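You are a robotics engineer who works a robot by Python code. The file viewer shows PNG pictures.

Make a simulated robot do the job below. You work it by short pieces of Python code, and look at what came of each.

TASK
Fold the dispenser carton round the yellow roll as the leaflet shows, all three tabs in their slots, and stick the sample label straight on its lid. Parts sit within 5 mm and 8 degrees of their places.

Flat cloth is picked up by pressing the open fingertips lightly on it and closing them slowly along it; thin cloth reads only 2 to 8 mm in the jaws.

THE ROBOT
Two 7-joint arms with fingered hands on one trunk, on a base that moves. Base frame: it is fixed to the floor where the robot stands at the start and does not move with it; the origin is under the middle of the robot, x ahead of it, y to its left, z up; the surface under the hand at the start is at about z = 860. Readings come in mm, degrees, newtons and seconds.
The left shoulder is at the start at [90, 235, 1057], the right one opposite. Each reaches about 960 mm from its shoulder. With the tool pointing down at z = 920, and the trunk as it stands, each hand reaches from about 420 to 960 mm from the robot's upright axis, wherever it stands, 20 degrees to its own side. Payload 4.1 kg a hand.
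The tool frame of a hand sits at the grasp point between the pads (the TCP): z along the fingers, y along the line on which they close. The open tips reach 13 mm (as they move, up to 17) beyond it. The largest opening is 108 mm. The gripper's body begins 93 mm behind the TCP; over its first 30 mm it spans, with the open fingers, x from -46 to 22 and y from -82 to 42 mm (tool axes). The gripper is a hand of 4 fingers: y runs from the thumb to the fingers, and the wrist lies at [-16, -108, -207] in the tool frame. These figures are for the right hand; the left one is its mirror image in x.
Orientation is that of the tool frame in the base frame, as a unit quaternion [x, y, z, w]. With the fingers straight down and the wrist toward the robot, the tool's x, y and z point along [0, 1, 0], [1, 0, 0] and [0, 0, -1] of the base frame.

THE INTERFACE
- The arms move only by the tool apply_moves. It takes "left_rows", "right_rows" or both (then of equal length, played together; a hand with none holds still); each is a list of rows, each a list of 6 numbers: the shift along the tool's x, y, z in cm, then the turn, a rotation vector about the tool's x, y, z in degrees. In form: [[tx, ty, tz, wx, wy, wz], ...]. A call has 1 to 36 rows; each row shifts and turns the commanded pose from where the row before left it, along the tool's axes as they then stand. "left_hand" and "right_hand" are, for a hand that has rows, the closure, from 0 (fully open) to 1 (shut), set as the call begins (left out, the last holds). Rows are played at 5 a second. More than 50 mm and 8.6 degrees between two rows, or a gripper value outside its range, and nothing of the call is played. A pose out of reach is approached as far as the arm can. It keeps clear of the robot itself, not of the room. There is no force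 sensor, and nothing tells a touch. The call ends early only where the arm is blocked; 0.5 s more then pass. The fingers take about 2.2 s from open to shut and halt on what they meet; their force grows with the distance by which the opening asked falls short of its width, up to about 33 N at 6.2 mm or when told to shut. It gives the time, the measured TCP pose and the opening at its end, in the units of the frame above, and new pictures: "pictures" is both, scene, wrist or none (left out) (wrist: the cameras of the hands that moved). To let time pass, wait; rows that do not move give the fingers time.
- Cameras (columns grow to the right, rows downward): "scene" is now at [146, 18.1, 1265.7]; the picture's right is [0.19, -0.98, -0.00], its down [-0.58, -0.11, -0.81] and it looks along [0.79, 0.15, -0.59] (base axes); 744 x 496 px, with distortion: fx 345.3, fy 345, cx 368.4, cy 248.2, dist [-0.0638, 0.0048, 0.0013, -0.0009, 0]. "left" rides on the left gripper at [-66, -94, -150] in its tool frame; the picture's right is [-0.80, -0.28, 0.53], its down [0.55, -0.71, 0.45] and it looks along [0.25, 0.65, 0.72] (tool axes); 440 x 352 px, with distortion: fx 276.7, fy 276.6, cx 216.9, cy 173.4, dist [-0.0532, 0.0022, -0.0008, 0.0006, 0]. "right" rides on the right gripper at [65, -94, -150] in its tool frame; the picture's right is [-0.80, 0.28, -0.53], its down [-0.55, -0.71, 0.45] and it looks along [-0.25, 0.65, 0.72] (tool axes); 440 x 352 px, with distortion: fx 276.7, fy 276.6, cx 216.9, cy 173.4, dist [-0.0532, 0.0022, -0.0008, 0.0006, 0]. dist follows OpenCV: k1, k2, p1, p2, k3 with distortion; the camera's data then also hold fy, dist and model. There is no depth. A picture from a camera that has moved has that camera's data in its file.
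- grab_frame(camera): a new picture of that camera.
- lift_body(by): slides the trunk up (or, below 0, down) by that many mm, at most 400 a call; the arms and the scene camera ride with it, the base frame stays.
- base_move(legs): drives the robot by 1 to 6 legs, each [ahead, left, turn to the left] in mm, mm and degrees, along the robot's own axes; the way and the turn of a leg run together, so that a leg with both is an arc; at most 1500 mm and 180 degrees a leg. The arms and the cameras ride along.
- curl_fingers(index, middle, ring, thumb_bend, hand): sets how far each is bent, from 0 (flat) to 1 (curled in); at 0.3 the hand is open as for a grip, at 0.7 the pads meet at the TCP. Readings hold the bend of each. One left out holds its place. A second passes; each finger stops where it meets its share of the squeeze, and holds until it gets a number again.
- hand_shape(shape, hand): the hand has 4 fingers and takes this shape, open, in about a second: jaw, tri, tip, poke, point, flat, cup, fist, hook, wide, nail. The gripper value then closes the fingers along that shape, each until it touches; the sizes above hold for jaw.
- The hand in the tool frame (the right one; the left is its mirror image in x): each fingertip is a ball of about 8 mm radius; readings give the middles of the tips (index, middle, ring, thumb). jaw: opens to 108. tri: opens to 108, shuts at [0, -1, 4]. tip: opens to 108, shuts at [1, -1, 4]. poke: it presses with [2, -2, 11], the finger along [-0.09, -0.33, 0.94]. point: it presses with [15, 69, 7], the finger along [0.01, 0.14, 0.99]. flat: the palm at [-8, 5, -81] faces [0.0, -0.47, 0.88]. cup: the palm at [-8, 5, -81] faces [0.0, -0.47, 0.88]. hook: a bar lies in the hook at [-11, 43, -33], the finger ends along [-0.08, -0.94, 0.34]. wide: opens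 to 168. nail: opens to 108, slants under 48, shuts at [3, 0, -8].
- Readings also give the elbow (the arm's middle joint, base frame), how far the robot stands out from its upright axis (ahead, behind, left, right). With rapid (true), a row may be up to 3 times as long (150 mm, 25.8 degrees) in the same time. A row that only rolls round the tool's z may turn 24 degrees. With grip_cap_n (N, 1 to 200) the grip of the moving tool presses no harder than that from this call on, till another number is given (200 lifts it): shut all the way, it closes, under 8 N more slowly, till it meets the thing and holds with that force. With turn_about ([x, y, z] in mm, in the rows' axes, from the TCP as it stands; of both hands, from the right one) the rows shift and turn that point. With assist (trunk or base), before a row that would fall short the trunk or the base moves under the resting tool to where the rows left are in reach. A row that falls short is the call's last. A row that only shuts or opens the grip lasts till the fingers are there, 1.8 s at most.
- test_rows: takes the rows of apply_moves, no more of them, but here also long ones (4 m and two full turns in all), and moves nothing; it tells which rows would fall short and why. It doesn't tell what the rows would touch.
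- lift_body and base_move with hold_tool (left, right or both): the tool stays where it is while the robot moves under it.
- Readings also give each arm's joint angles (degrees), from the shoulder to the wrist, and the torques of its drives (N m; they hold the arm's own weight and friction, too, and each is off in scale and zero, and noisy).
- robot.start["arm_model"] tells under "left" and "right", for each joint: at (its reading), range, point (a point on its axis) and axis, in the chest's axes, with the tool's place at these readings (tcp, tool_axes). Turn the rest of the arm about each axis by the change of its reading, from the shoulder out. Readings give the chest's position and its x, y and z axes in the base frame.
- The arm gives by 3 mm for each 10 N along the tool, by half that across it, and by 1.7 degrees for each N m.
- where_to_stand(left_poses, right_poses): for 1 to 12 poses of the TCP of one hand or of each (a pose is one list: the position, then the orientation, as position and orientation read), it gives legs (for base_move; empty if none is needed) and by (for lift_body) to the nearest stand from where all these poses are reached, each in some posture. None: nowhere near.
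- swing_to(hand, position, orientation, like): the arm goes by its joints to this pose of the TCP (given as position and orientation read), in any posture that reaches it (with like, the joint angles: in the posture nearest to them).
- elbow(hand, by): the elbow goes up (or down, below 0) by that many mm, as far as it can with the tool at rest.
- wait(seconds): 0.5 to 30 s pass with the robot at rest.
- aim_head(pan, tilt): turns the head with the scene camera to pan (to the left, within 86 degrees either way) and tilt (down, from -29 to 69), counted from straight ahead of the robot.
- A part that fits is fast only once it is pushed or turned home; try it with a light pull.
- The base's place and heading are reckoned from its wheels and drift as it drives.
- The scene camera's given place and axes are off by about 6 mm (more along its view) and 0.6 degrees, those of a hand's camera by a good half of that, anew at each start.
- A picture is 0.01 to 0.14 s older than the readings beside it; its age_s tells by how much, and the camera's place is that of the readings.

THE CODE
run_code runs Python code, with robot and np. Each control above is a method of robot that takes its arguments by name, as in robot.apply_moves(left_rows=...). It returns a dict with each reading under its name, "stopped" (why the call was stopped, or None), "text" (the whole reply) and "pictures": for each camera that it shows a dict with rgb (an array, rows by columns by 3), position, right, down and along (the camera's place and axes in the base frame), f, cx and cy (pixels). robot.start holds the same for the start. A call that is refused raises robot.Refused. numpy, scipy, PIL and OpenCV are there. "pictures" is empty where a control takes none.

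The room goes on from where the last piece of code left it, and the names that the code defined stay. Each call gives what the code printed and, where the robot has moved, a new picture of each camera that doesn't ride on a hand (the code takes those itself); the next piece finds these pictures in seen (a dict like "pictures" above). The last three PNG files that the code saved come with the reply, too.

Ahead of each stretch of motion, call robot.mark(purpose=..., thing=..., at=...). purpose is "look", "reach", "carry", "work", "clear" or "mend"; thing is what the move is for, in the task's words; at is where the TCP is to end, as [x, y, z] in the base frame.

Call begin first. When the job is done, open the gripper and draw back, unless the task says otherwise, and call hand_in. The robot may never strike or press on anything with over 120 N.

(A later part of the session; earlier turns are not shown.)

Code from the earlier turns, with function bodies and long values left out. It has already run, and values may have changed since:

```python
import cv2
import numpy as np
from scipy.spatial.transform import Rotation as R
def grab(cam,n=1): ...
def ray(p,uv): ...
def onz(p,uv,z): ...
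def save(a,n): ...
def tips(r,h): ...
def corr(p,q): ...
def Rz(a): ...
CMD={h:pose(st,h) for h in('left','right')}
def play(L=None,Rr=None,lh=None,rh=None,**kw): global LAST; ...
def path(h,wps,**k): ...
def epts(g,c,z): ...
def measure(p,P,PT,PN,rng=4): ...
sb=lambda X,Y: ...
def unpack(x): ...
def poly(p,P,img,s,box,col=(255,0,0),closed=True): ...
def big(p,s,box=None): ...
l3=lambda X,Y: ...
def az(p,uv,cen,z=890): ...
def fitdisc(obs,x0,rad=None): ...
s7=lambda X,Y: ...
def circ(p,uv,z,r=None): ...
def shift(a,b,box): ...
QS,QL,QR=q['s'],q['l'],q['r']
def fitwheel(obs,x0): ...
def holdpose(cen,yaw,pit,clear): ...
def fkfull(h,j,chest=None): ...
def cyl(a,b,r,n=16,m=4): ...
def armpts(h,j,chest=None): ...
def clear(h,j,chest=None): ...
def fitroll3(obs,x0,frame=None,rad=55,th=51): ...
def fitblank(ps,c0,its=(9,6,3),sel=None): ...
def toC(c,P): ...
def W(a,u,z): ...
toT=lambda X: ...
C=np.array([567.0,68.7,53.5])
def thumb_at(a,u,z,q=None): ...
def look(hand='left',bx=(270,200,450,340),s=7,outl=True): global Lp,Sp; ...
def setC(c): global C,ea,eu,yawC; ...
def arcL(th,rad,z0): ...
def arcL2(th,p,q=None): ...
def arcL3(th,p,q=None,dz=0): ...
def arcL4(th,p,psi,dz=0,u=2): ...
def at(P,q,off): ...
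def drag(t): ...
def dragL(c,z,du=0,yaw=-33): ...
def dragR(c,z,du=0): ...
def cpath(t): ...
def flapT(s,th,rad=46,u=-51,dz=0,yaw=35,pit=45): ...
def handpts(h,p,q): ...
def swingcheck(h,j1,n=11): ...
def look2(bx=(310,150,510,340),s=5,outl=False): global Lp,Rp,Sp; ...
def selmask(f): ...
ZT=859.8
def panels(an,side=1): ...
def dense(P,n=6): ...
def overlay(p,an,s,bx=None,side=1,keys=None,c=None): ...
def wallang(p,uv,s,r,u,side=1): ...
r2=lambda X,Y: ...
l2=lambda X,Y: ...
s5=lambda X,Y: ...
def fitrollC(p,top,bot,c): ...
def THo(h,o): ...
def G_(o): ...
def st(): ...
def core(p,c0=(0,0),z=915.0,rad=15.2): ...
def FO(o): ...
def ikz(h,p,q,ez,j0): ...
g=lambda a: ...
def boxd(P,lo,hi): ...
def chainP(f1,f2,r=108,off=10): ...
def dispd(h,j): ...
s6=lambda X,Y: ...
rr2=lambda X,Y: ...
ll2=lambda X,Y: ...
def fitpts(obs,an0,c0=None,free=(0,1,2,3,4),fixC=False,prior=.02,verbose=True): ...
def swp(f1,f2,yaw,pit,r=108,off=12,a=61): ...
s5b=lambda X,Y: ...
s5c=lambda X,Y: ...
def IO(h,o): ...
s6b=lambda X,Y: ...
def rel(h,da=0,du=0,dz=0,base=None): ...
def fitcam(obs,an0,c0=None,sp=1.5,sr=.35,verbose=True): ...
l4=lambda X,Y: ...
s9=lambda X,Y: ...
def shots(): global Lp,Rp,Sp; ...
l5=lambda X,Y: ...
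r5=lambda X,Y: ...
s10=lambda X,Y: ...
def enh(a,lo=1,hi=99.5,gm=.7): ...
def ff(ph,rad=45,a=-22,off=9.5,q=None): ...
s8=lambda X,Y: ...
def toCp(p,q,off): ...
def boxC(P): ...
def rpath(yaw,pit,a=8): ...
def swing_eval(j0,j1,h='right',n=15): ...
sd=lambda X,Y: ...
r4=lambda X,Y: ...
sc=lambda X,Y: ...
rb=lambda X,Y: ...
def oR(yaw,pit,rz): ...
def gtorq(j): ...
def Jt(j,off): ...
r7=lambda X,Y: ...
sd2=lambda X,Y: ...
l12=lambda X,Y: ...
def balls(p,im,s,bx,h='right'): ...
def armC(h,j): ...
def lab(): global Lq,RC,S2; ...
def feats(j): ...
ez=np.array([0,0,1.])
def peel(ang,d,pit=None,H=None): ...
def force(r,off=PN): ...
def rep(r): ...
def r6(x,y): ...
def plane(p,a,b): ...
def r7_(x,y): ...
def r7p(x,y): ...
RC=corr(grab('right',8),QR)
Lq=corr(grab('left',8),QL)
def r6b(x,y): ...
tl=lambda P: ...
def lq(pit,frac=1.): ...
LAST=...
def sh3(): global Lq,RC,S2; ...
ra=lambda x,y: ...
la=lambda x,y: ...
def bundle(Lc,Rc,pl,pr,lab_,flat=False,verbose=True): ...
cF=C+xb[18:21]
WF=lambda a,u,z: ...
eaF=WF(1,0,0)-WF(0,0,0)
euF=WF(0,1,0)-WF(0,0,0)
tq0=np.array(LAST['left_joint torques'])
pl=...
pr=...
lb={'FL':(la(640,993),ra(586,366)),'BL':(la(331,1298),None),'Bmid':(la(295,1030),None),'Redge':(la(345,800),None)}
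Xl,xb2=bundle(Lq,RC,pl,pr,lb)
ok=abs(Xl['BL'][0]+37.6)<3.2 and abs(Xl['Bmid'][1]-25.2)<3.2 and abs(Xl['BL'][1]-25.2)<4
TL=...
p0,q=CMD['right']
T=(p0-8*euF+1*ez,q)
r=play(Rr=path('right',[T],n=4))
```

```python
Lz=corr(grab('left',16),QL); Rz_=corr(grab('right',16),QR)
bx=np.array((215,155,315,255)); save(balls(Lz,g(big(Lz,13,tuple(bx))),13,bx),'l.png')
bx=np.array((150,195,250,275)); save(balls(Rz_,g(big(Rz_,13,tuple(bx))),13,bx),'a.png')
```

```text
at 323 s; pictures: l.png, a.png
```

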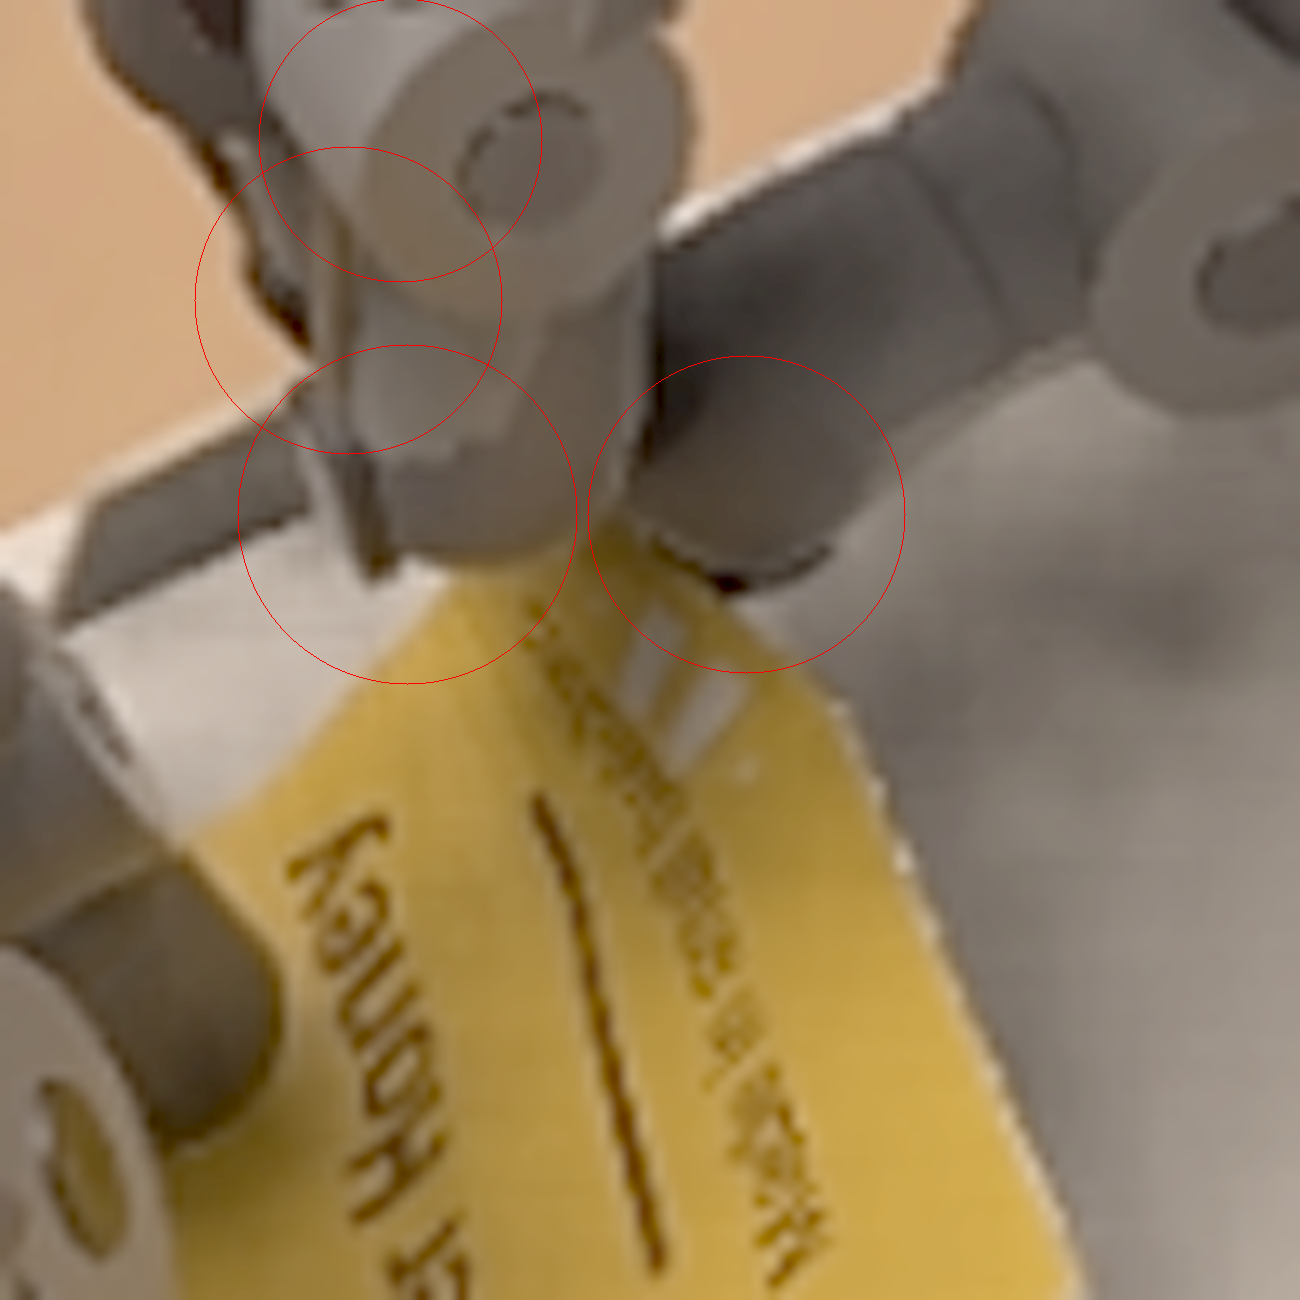

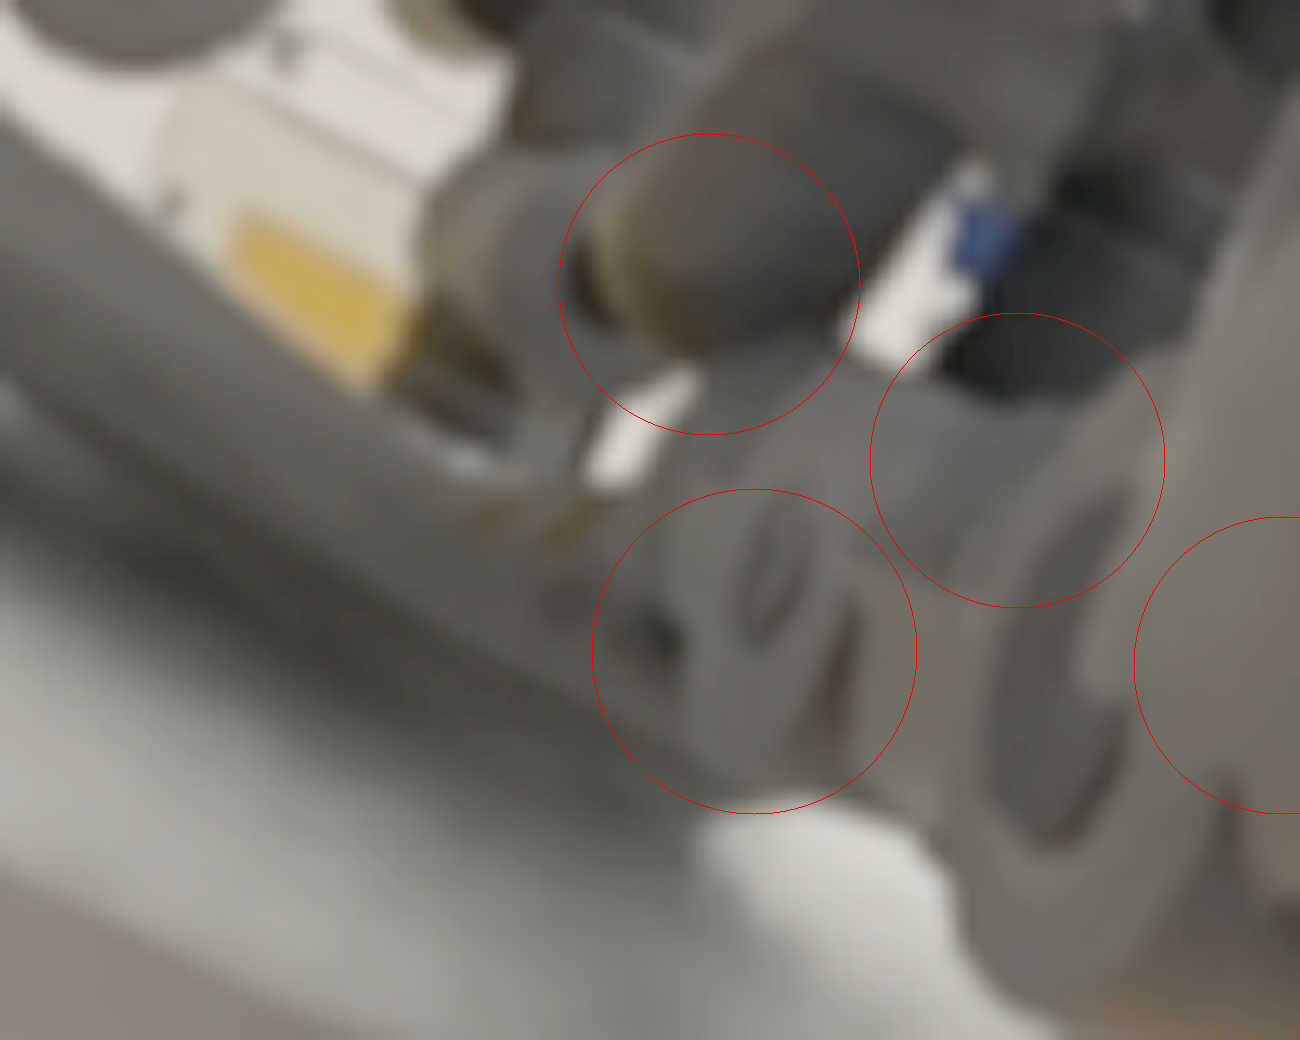

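```python
pl=[(la(47,1335),None,'B'),(la(42,1455),None,'B'),(la(1400,1262),None,'F'),(la(850,600),None,'F'),(la(1400,1287),'L',None),(la(975,1457),'L',None),(la(270,685),'R',None),(la(833,1328),'Li','sF'),(la(855,1377),'Lo','sF'),(la(297,718),'Ri','sB')]
pr=[(ra(35,503),'L','F'),(ra(1335,1112),'R','F'),(ra(260,494),'Lo','sF'),(ra(292,510),'Li','sF'),(ra(345,489),'Li','sB'),(ra(1120,927),'Ro','sF'),(ra(195,452),'L',None),(ra(450,497),None,'B')]
lz=lambda x,y:np.array([x/13+215-.5,y/13+155-.5]); rz=lambda x,y:np.array([x/13+150-.5,y/13+195-.5])
lb={'FL':(la(692,972),ra(556,437)),'BL':(la(331,1280),None),'BL2':(la(331,1280),ra(490,517)),'kink':(lz(850,720),rz(430,445)),'thIP':(la(765,575),ra(945,700)),'idxDIP':(la(478,538),ra(955,437)),'w1':(lz(650,660),rz(575,530)),'w2':(lz(710,715),rz(497,515))}
Xl,xb2=bundle(Lq,RC,pl,pr,lb)
Lc=corr(Lq,xb2[:6]); cF2=C+xb2[18:21]
def ona(cam,uv,a):
    o=toC(cF2,np.array(cam['position']))[0]; d=toC(cF2,np.array(cam['position'])+100*ray(cam,uv)[0])[0]-o; return o+d*(a-o[0])/d[0]
for uv in [(190,840),(260,795),(350,695),(450,590)]: print('right edge',ona(Lc,lz(*uv),36).round(1))
for uv in [(610,520),(735,590),(760,480)]: print('thumb',ona(Lc,lz(*uv),20).round(1))
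print(toC(cF2,tips(LAST,'right')).round(1))
```

```text
cams [-0.6  0.5  0.8 -0.6 -0.   0.3 -0.4 -0.2  0.  -0.4 -0.1  0.3] dims [72.3 62.1 58.8 63.  19.  -0.8] dC [-1.4  0.4  0.3] rms 0.9
FL [-36.6 -22.8  87.2] +- [0.4 0.5 0.3]
BL [-36.1  25.9  64.5] +- [0.8 0.6 1. ]
BL2 [-39.   24.2  68.8] +- [0.5 0.4 0.4]
kink [  3.8 -23.9  79.5] +- [0.4 0.5 0.3]
thIP [ 13.6 -50.6  84.1] +- [0.5 0.6 0.3]
idxDIP [  7.  -22.7 111.6] +- [0.4 0.6 0.5]
w1 [ 14.6 -16.5  78.5] +- [0.4 0.5 0.3]
w2 [ 10.2 -18.   77.5] +- [0.4 0.5 0.3]
right edge [36.  12.9 63.4]
right edge [36.   8.  64.2]
right edge [36.   0.6 67.8]
right edge [36.  -7.2 71.3]
thumb [ 20.  -17.7  83.1]
thumb [ 20.  -21.5  75.8]
thumb [ 20.  -25.1  81.3]
[[ 16.1 -11.7  93.9]
 [ 35.9 -12.3  93.6]
 [ 52.8 -17.7  90.9]
 [ 23.3 -25.6  79.6]]
at 323 s; pictures: none, as the robot has not moved
```

```python
p0,q=CMD['right']; T=(p0-9*euF,q)
robot.mark(purpose='clear',thing='sample label',at=[float(x) for x in T[0]])
r=play(Rr=path('right',[T],n=4))
rep(r); print('R',toC(cF,tips(r,'right')).round(1),'L',toC(cF,tips(r,'left')[0]).round(1)); sh3()
```

```text
right [458.3  26.9 949.3] err [ 0.7 -1.3  3.5] [ 0.  -0.4 -0.1] open 8.1 jaw j [23.5, 6.9, -59.4, 101.6, -66.1, -78.2, 78.2] elb [110.2, -248.6, 853.8]
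[[7.3, 11.8, 4.4], [-10.4, 12.2, 4.4], [-28.1, 12.1, 0.2], [0.1, -13.4, 2.9]] [[469.3, 32.4, 957.0], [467.2, 14.8, 956.5], [461.3, -2.3, 957.8], [453.4, 28.3, 936.6]]
F [0.5 0.9 0. ] [-0.8   0.46  0.74  0.63 -0.04 -0.13 -0.1 ]
pinch [460.7  26.7 947.5] left [507.8, 25.4, 935.0]
R [[ 16.  -20.6  97.2]
 [ 33.7 -20.   96.7]
 [ 51.5 -23.2  98. ]
 [ 22.5 -35.7  76.8]] L [[11.3 13.4 72.2]]
at 325 s; pictures: scene, a.png, l.png, s.png
```

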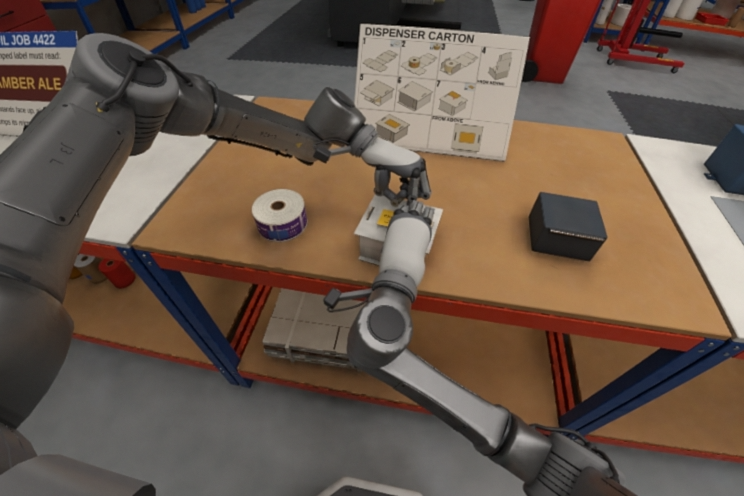

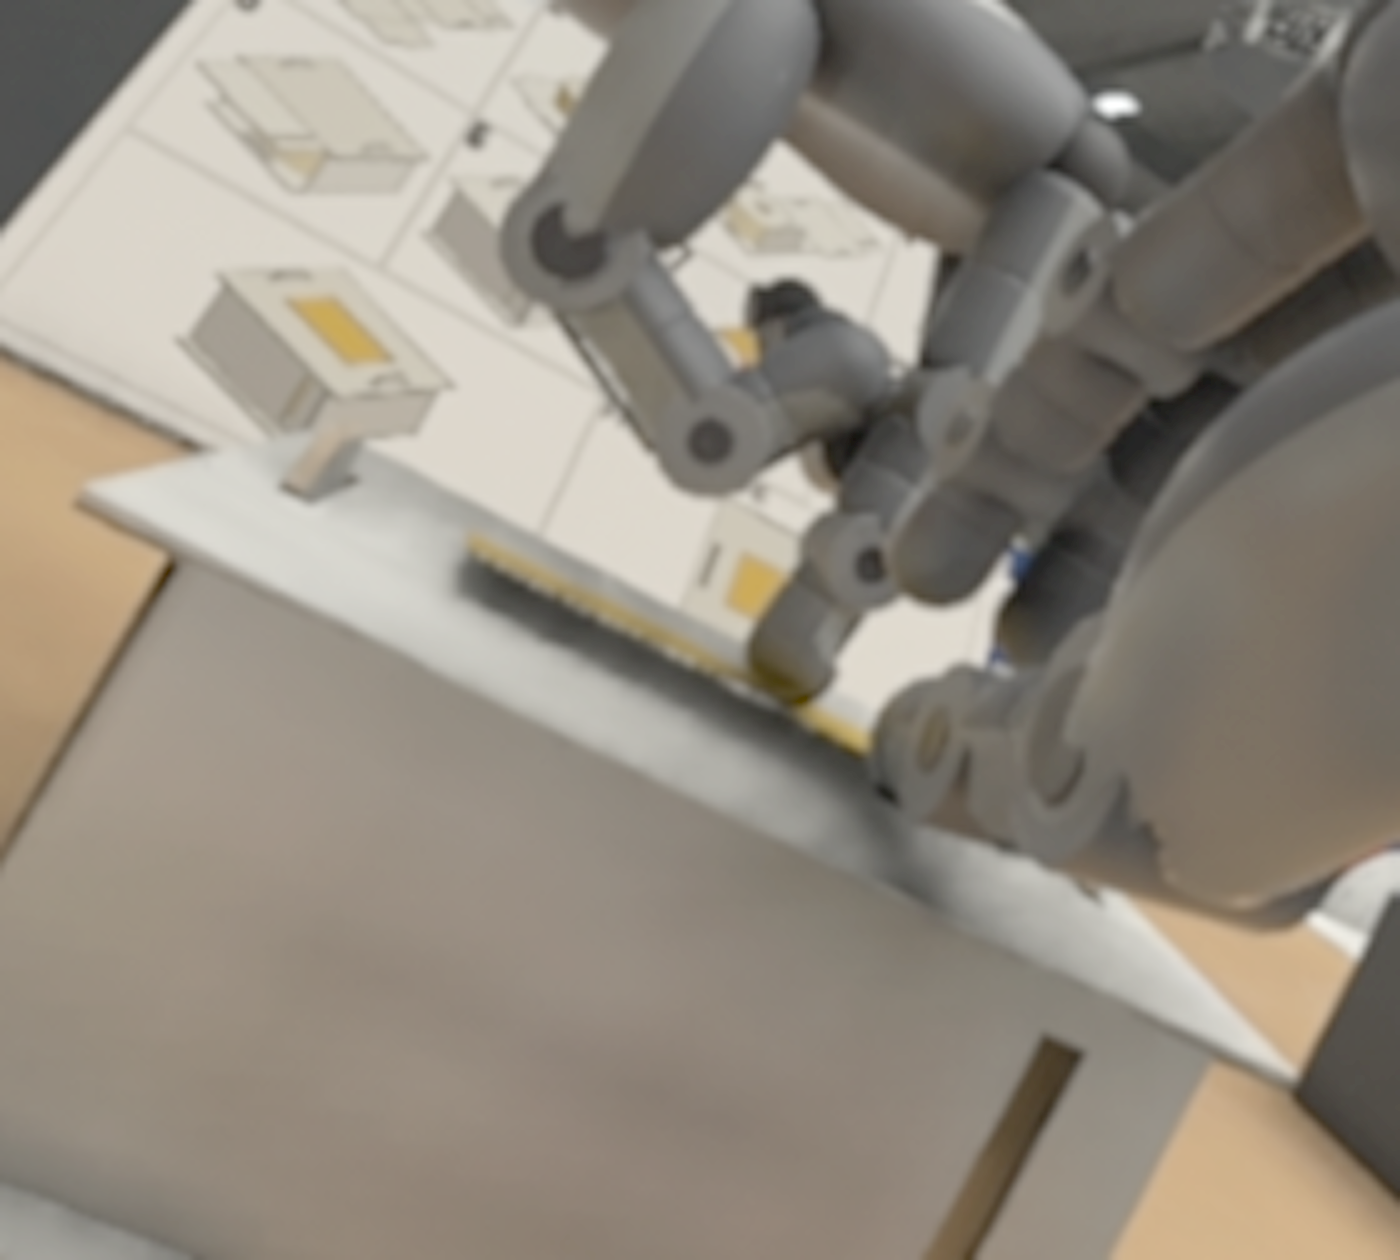

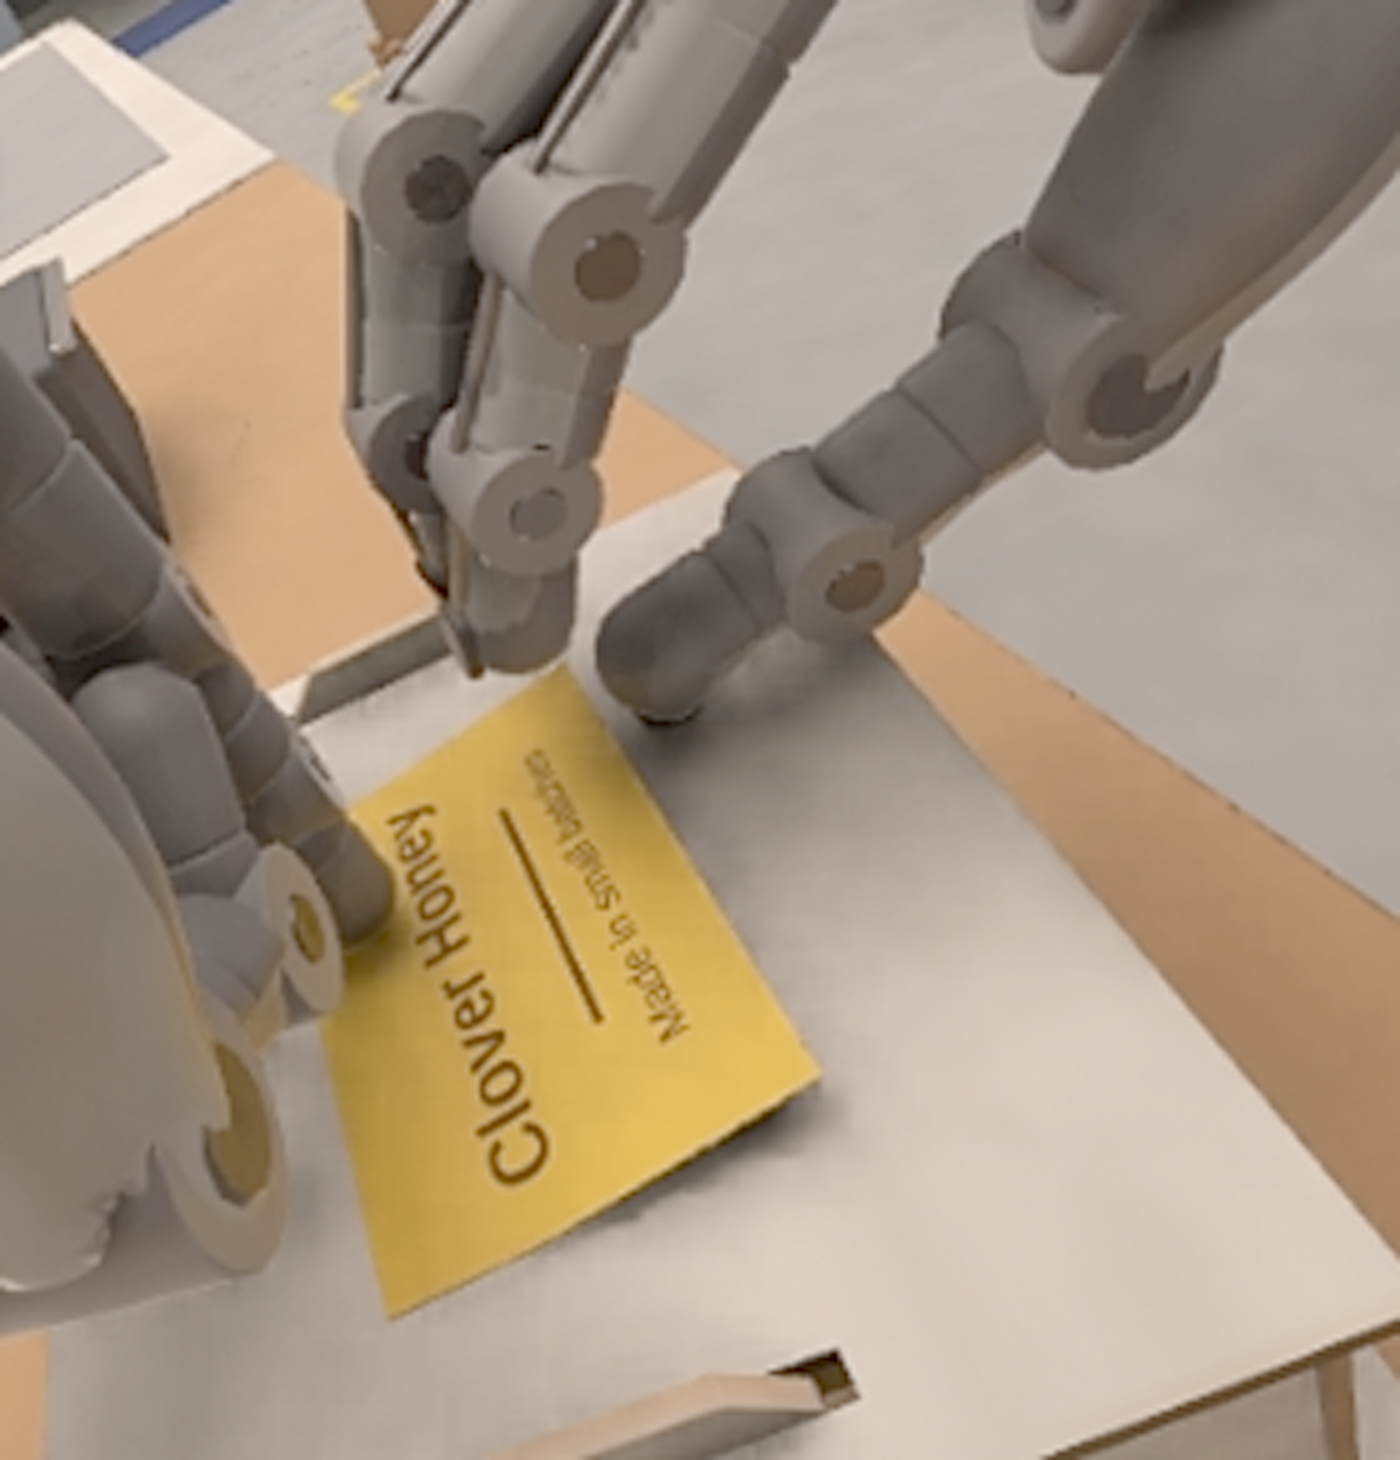

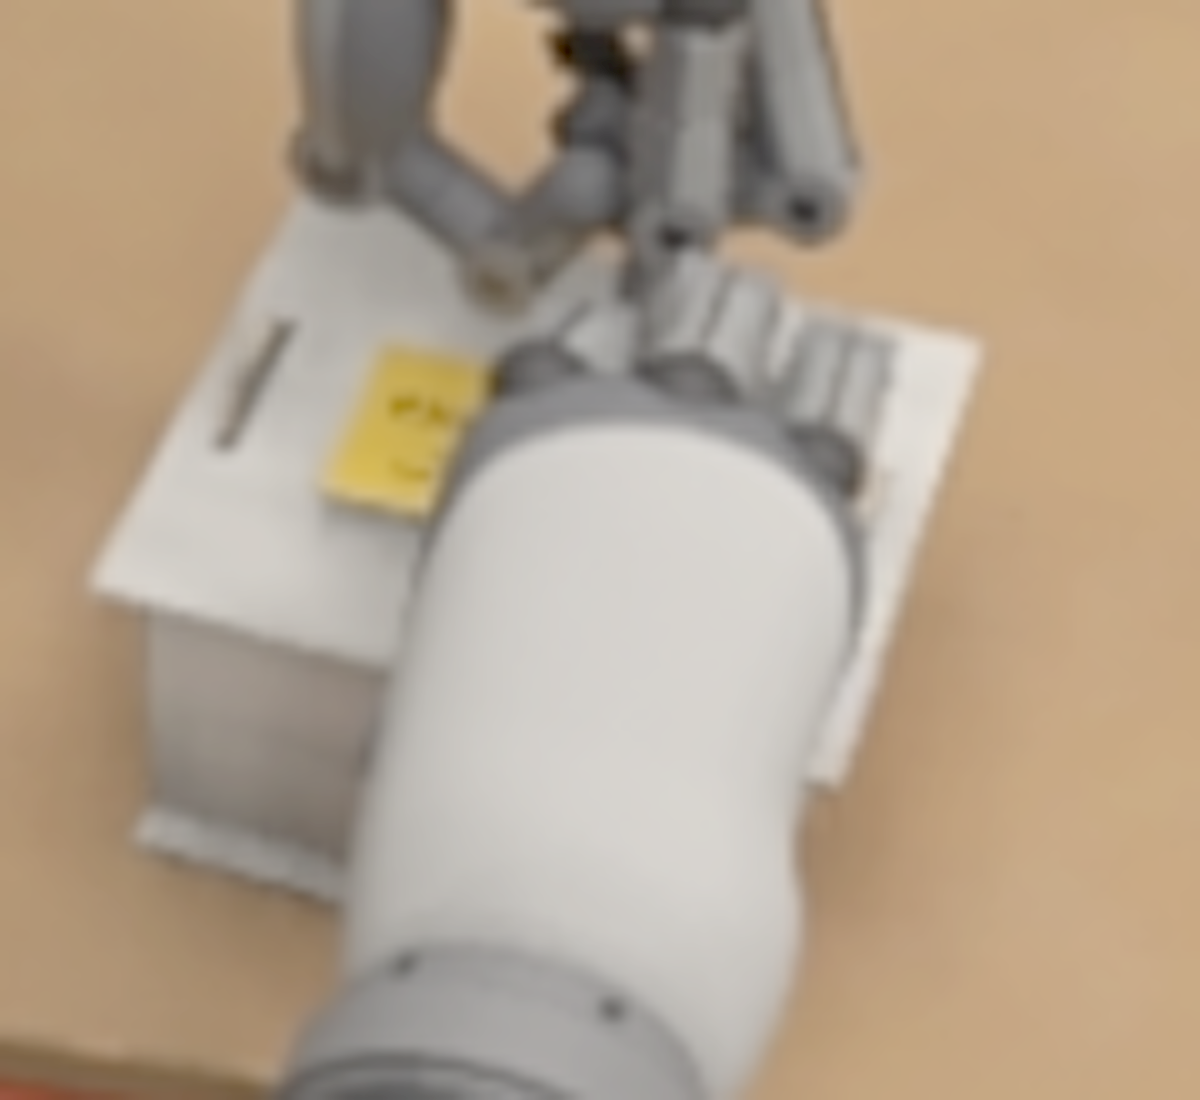

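```python
pl=[(la(47,1340),None,'B'),(la(45,1455),None,'B'),(la(1400,1268),None,'F'),(la(735,467),'R','F'),(la(1400,1315),'L',None),(la(1045,1457),'L',None),(la(272,692),'R',None),(la(838,1348),'Li','sF'),(la(860,1397),'Lo','sF'),(la(298,724),'Ri','sB')]
pr=[(ra(78,493),'L','F'),(ra(1300,1082),'R','F'),(ra(281,487),'Lo','sF'),(ra(313,503),'Li','sF'),(ra(359,481),'Li','sB'),(ra(1105,903),'Ro','sF'),(ra(215,450),'L',None),(ra(540,535),None,'B')]
lb={'FL':(la(824,1076),ra(468,550)),'BL':(la(390,1320),None),'Bmid':(la(322,1025),None),'FR':(la(565,662),None),'Redge':(la(352,806),None)}
Xl,xb2=bundle(Lq,RC,pl,pr,lb)
Lc=corr(Lq,xb2[:6]); cF2=C+xb2[18:21]; print(LAST['left_fingertips'],toC(cF2,tips(LAST,'left')[0]))
for z in (64.5,66,68,70): print(z,toC(cF2,onz(Lc,la(565,662),ZT+z)).round(1),toC(cF2,onz(Lc,la(824,1076),ZT+z)).round(1))
save(g(big(Lq,9,(200,170,350,340))),'l.png'); save(g(big(RC,12,(90,180,210,270))),'a.png')
```

```text
cams [-1.   0.4  0.6 -0.6  0.2 -0.4 -0.3 -0.4  0.1 -0.4  0.   0.2] dims [72.2 62.1 58.8 63.  19.2 -0.3] dC [-2.1  0.2  0.3] rms 0.92
FL [-38.6 -29.1  70.4] +- [0.5 0.4 0.3]
BL [-41.3  20.5  64.5] +- [0.8 0.5 1. ]
Bmid [-1.4 22.8 64.5] +- [1.1 0.6 1. ]
FR [ 44.3 -24.   64.5] +- [1.5 0.5 1. ]
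Redge [34.9 12.9 64.5] +- [1.4 0.6 1. ]
[[-4.6, -6.5, 1.6], [9.9, -3.7, -51.1], [27.1, -8.1, -58.8], [-6.2, -3.7, -43.2]] [[10.94826988 13.10366586 72.20487443]]
64.5 [[ 44.2 -24.   64.5]] [[-34.3 -29.3  64.5]]
66 [[ 42.3 -24.   66. ]] [[-35.3 -29.3  66. ]]
68 [[ 39.7 -24.   68. ]] [[-36.7 -29.2  68. ]]
70 [[ 37.2 -24.   70. ]] [[-38.  -29.2  70. ]]
at 325 s; pictures: l.png, a.png
```

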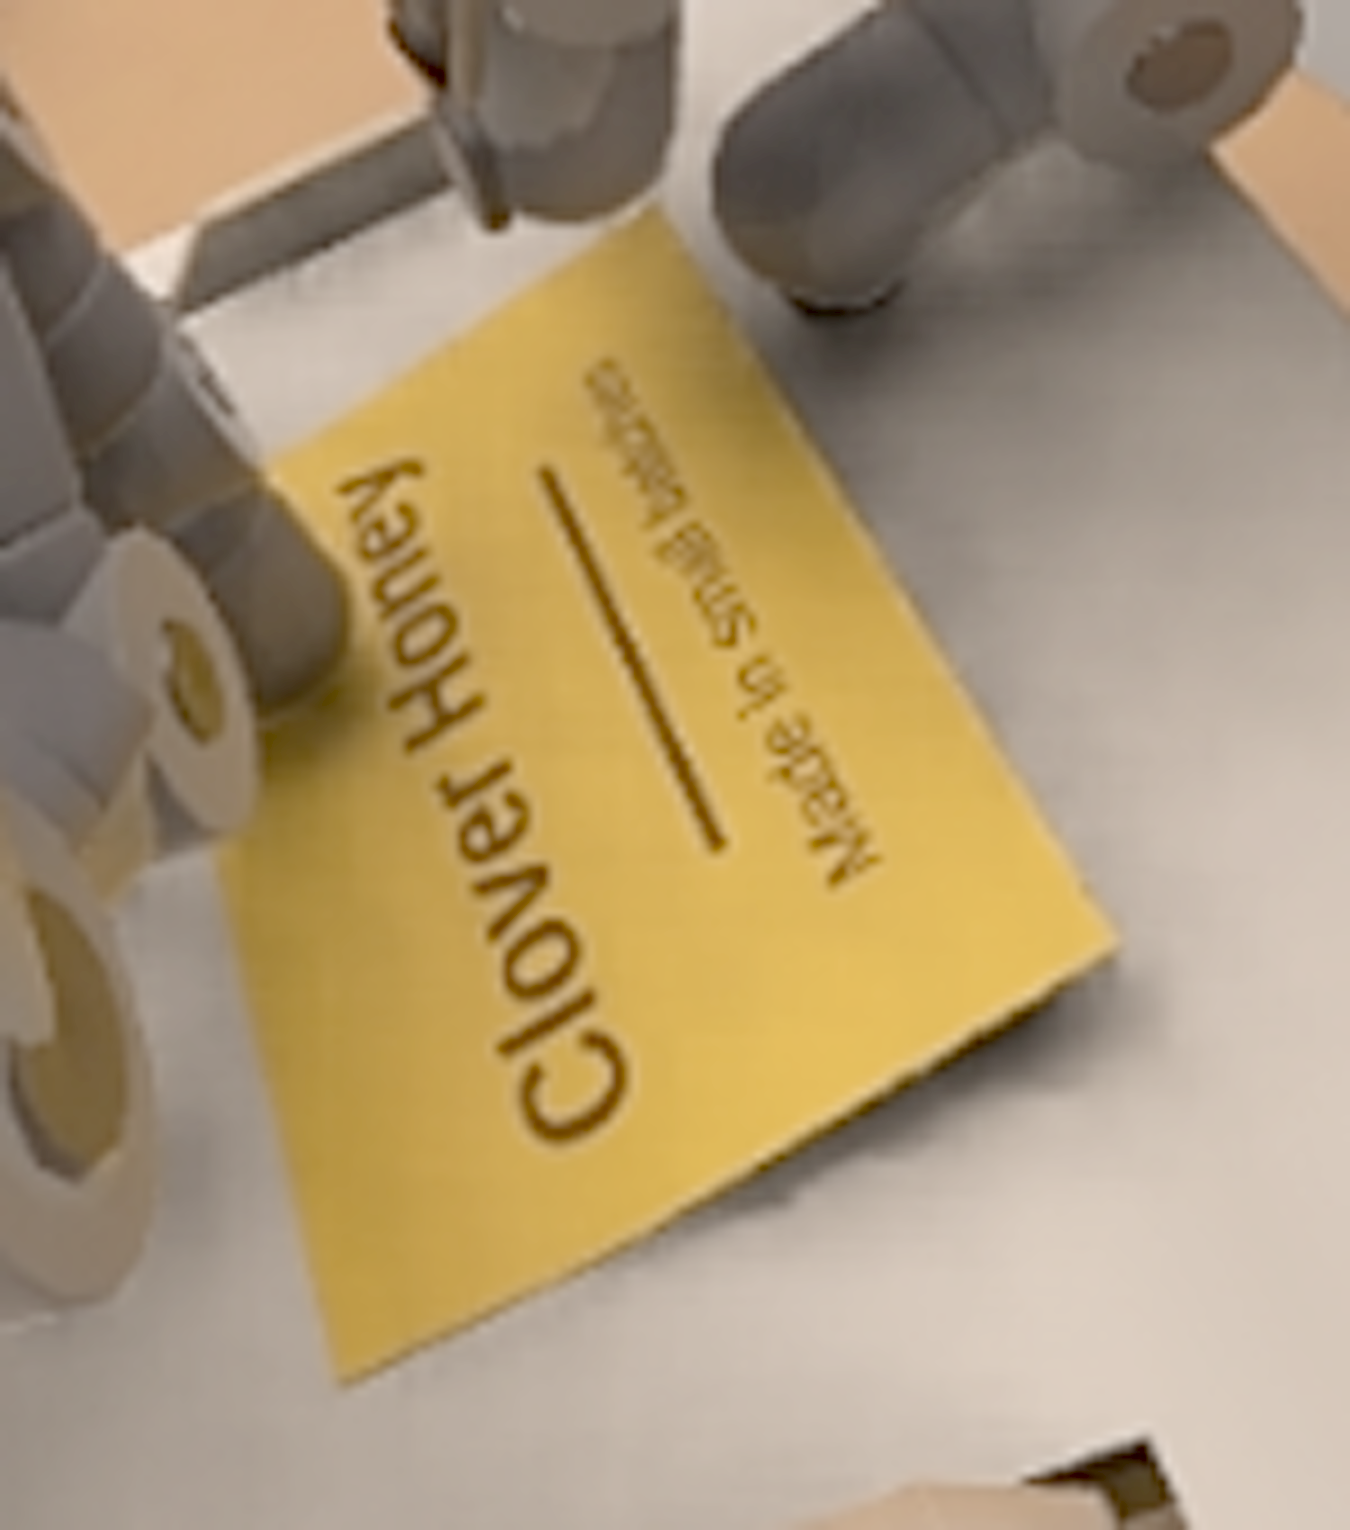

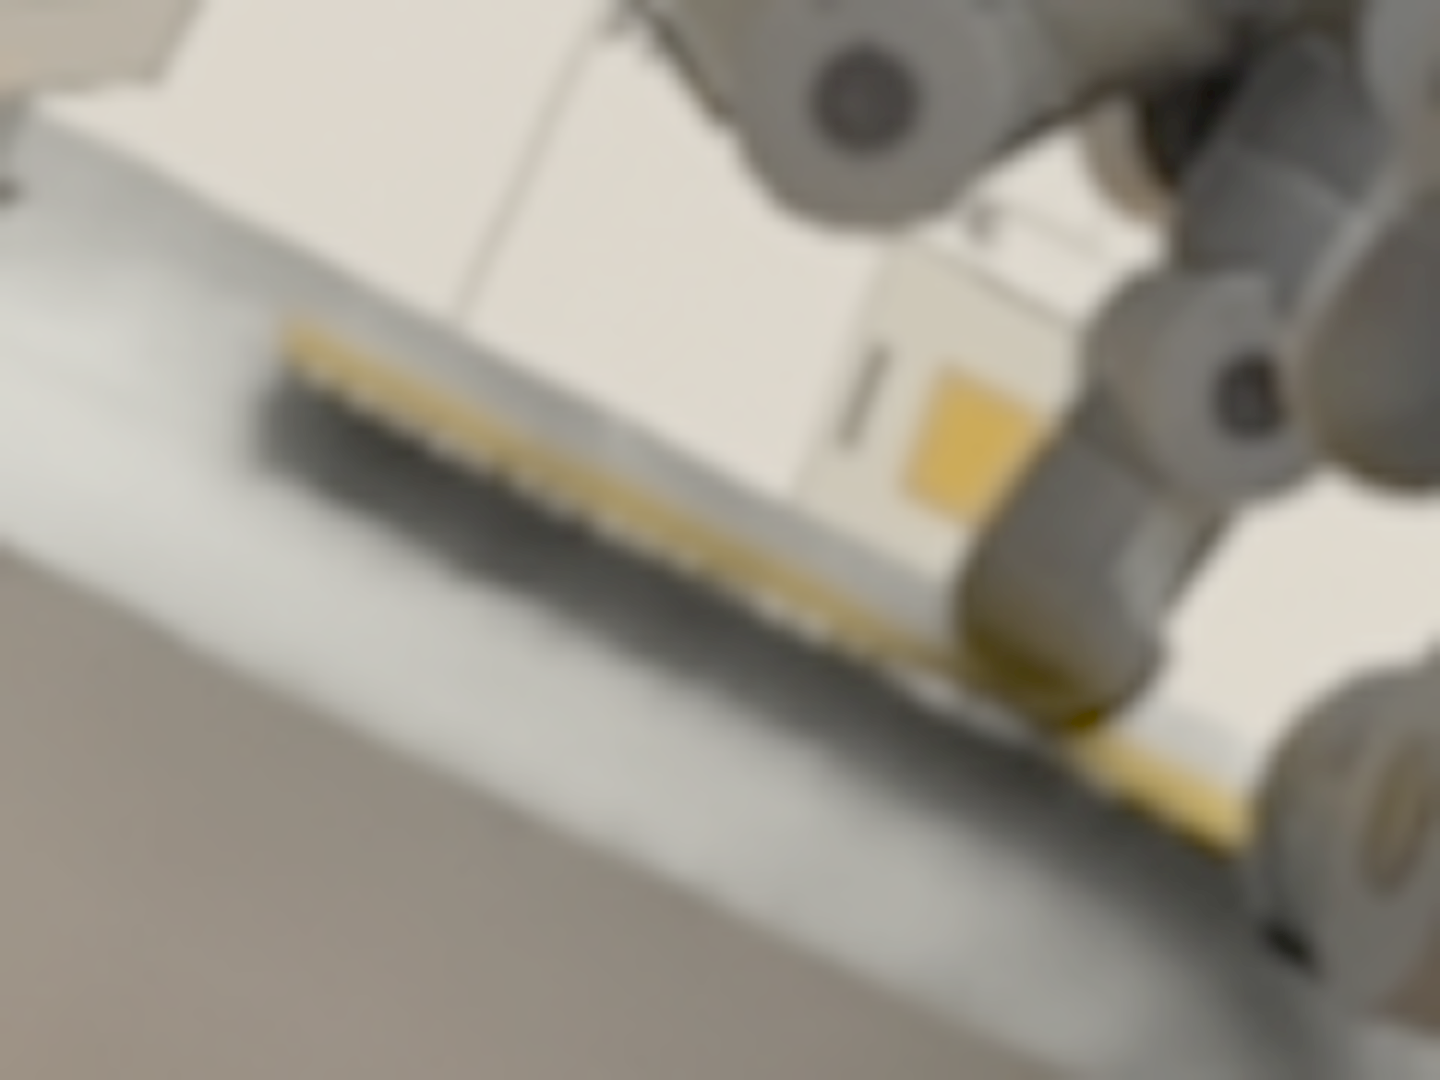

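```python
S3=grab('scene',24); im=big(S3,24,(444,116,490,158)); save(g(im),'s.png')
H=cv2.getPerspectiveTransform(np.float32([(917,820),(1160,840),(1135,1040),(893,1017)]),np.float32([(-72,62),(72,62),(72,-62),(-72,-62)]))
print(cv2.perspectiveTransform(np.float32([[(962,882),(1095,893),(1086,980),(955,968)]]),H).round(1))
R3=grab('right',24); save(g(big(R3,16,(30,140,130,195))),'a.png')
```

```text
[[[-40.8  25.9]
  [ 38.1  26.1]
  [ 39.2 -27.9]
  [-38.7 -27.9]]]
at 325 s; pictures: s.png, a.png
```

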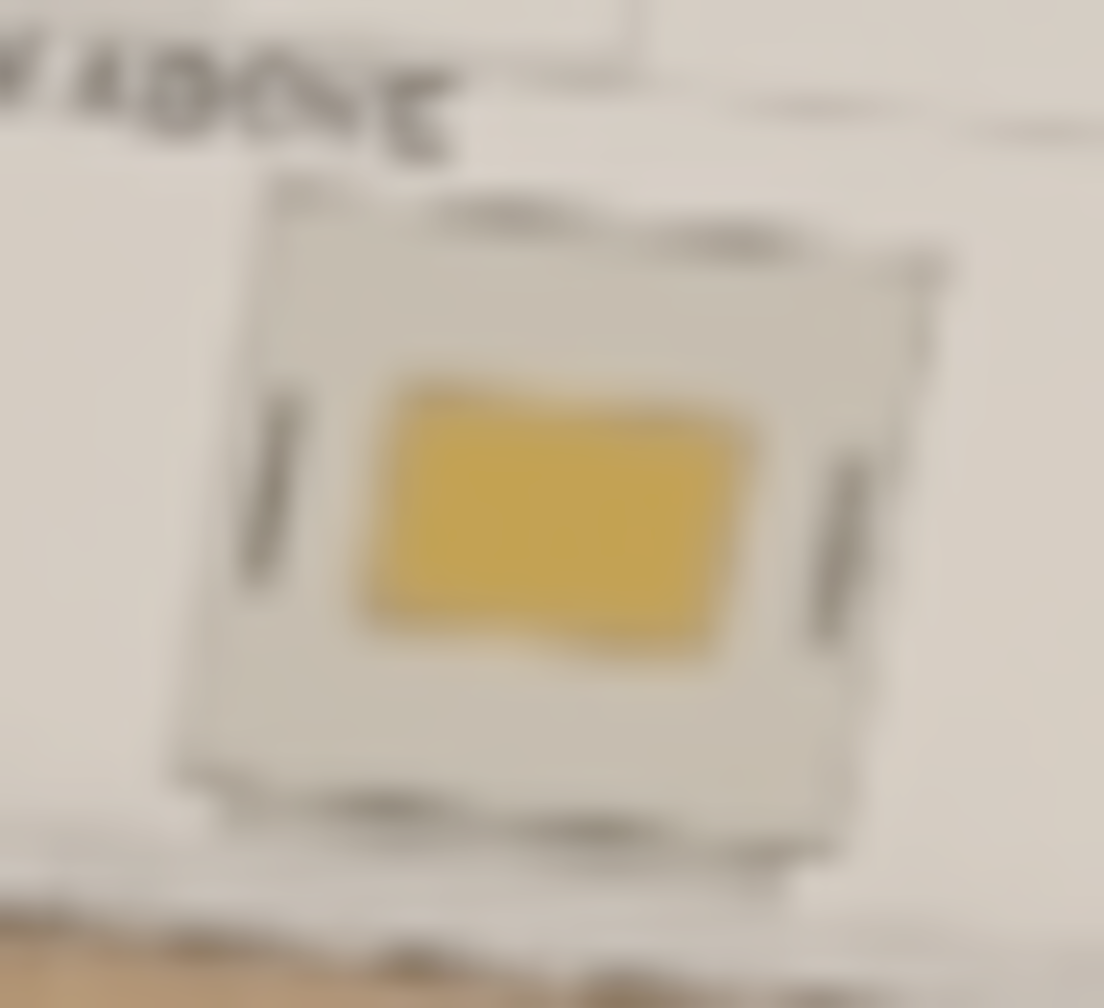

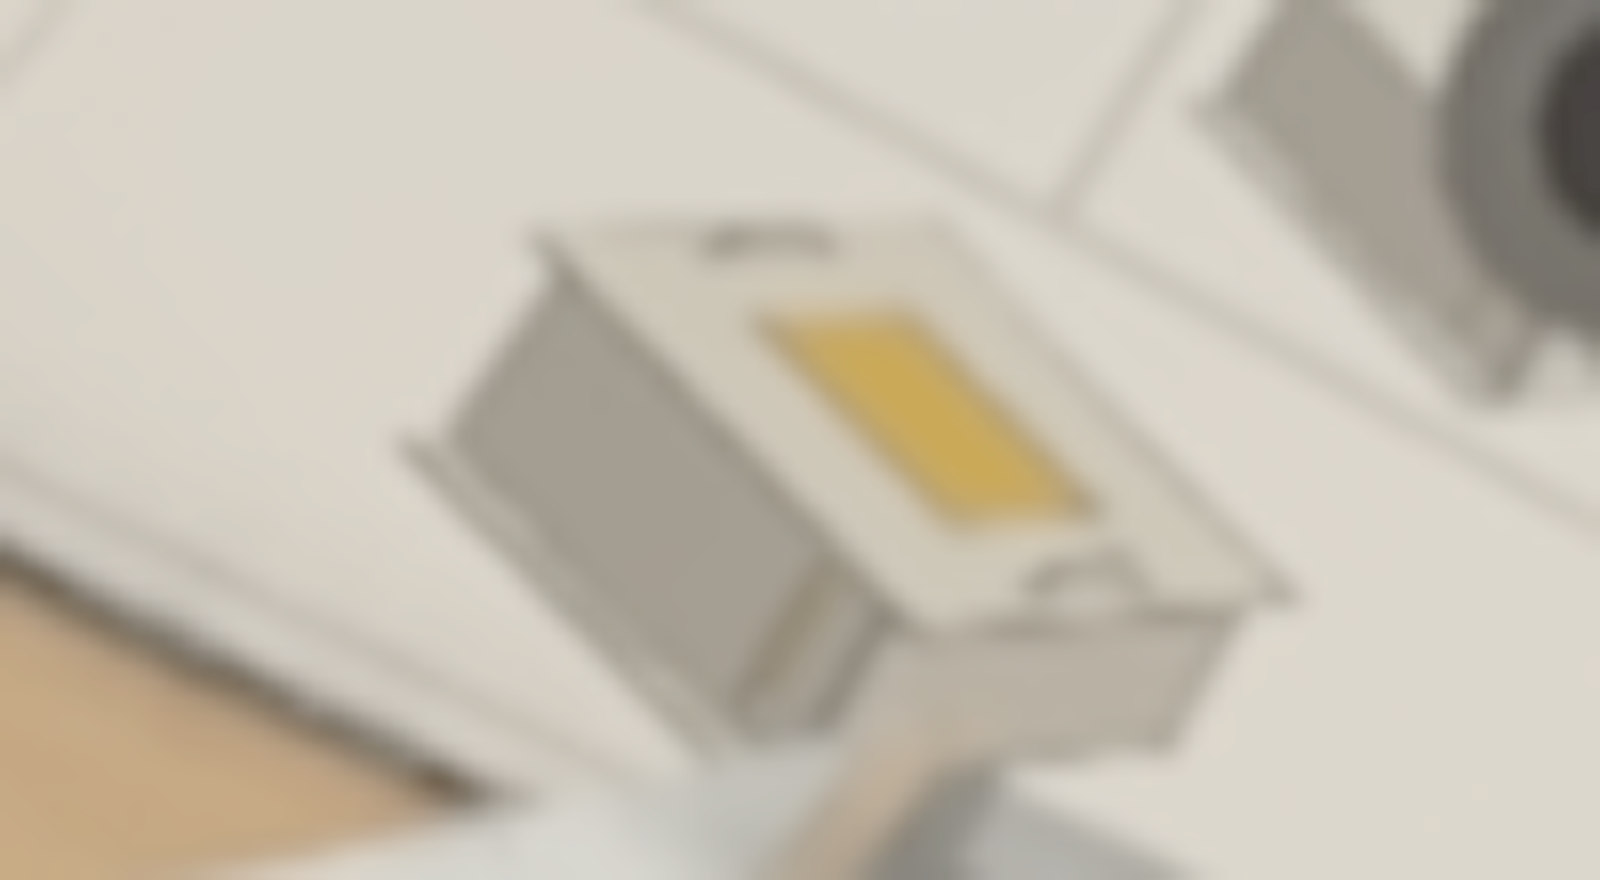

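```python
p0,q=CMD['right']; TR=(p0-45*euF+16*ez,q)
p0,q=CMD['left']; piv=tips(LAST,'left')[0]; dR=R.from_euler('z',-3.5,degrees=True)
TL=(piv+dR.apply(p0-piv)-1*eaF+0*euF+4*ez,dR*q)
robot.mark(purpose='mend',thing='sample label',at=[float(x) for x in TL[0]])
r=play(L=path('left',[TL],n=5),Rr=path('right',[(CMD['right'][0]-15*euF+4*ez,CMD['right'][1]),TR],n=5))
print('L',toC(cF,tips(r,'left')[0]).round(1),r['left_fingertips'][0],np.array(r['left_joint torques'])-tq0); sh3()
```

```text
left [508.8  28.1 936. ] err [-0.6 -0.8  6.8] [-0.2 -0.1  0.1] open 0.1 poke j [87.7, 38.8, -117.0, 65.0, 5.8, 61.9, 73.3] elb [325.2, 350.3, 1225.1]
right [414.7  33.7 962.7] err [ 1.6 -1.4  0.9] [-0.  -0.2 -0.3] open 8.1 jaw j [20.4, 5.1, -62.2, 107.1, -69.2, -81.4, 73.4] elb [86.8, -236.7, 842.8]
L [[ 7.2 14.8 74.9]] [-4.5, -6.8, -0.3] [-3.93  0.93 -3.01 -0.36 -1.2  -0.47 -0.13]
at 327 s; pictures: scene, a.png, l.png, s.png
```

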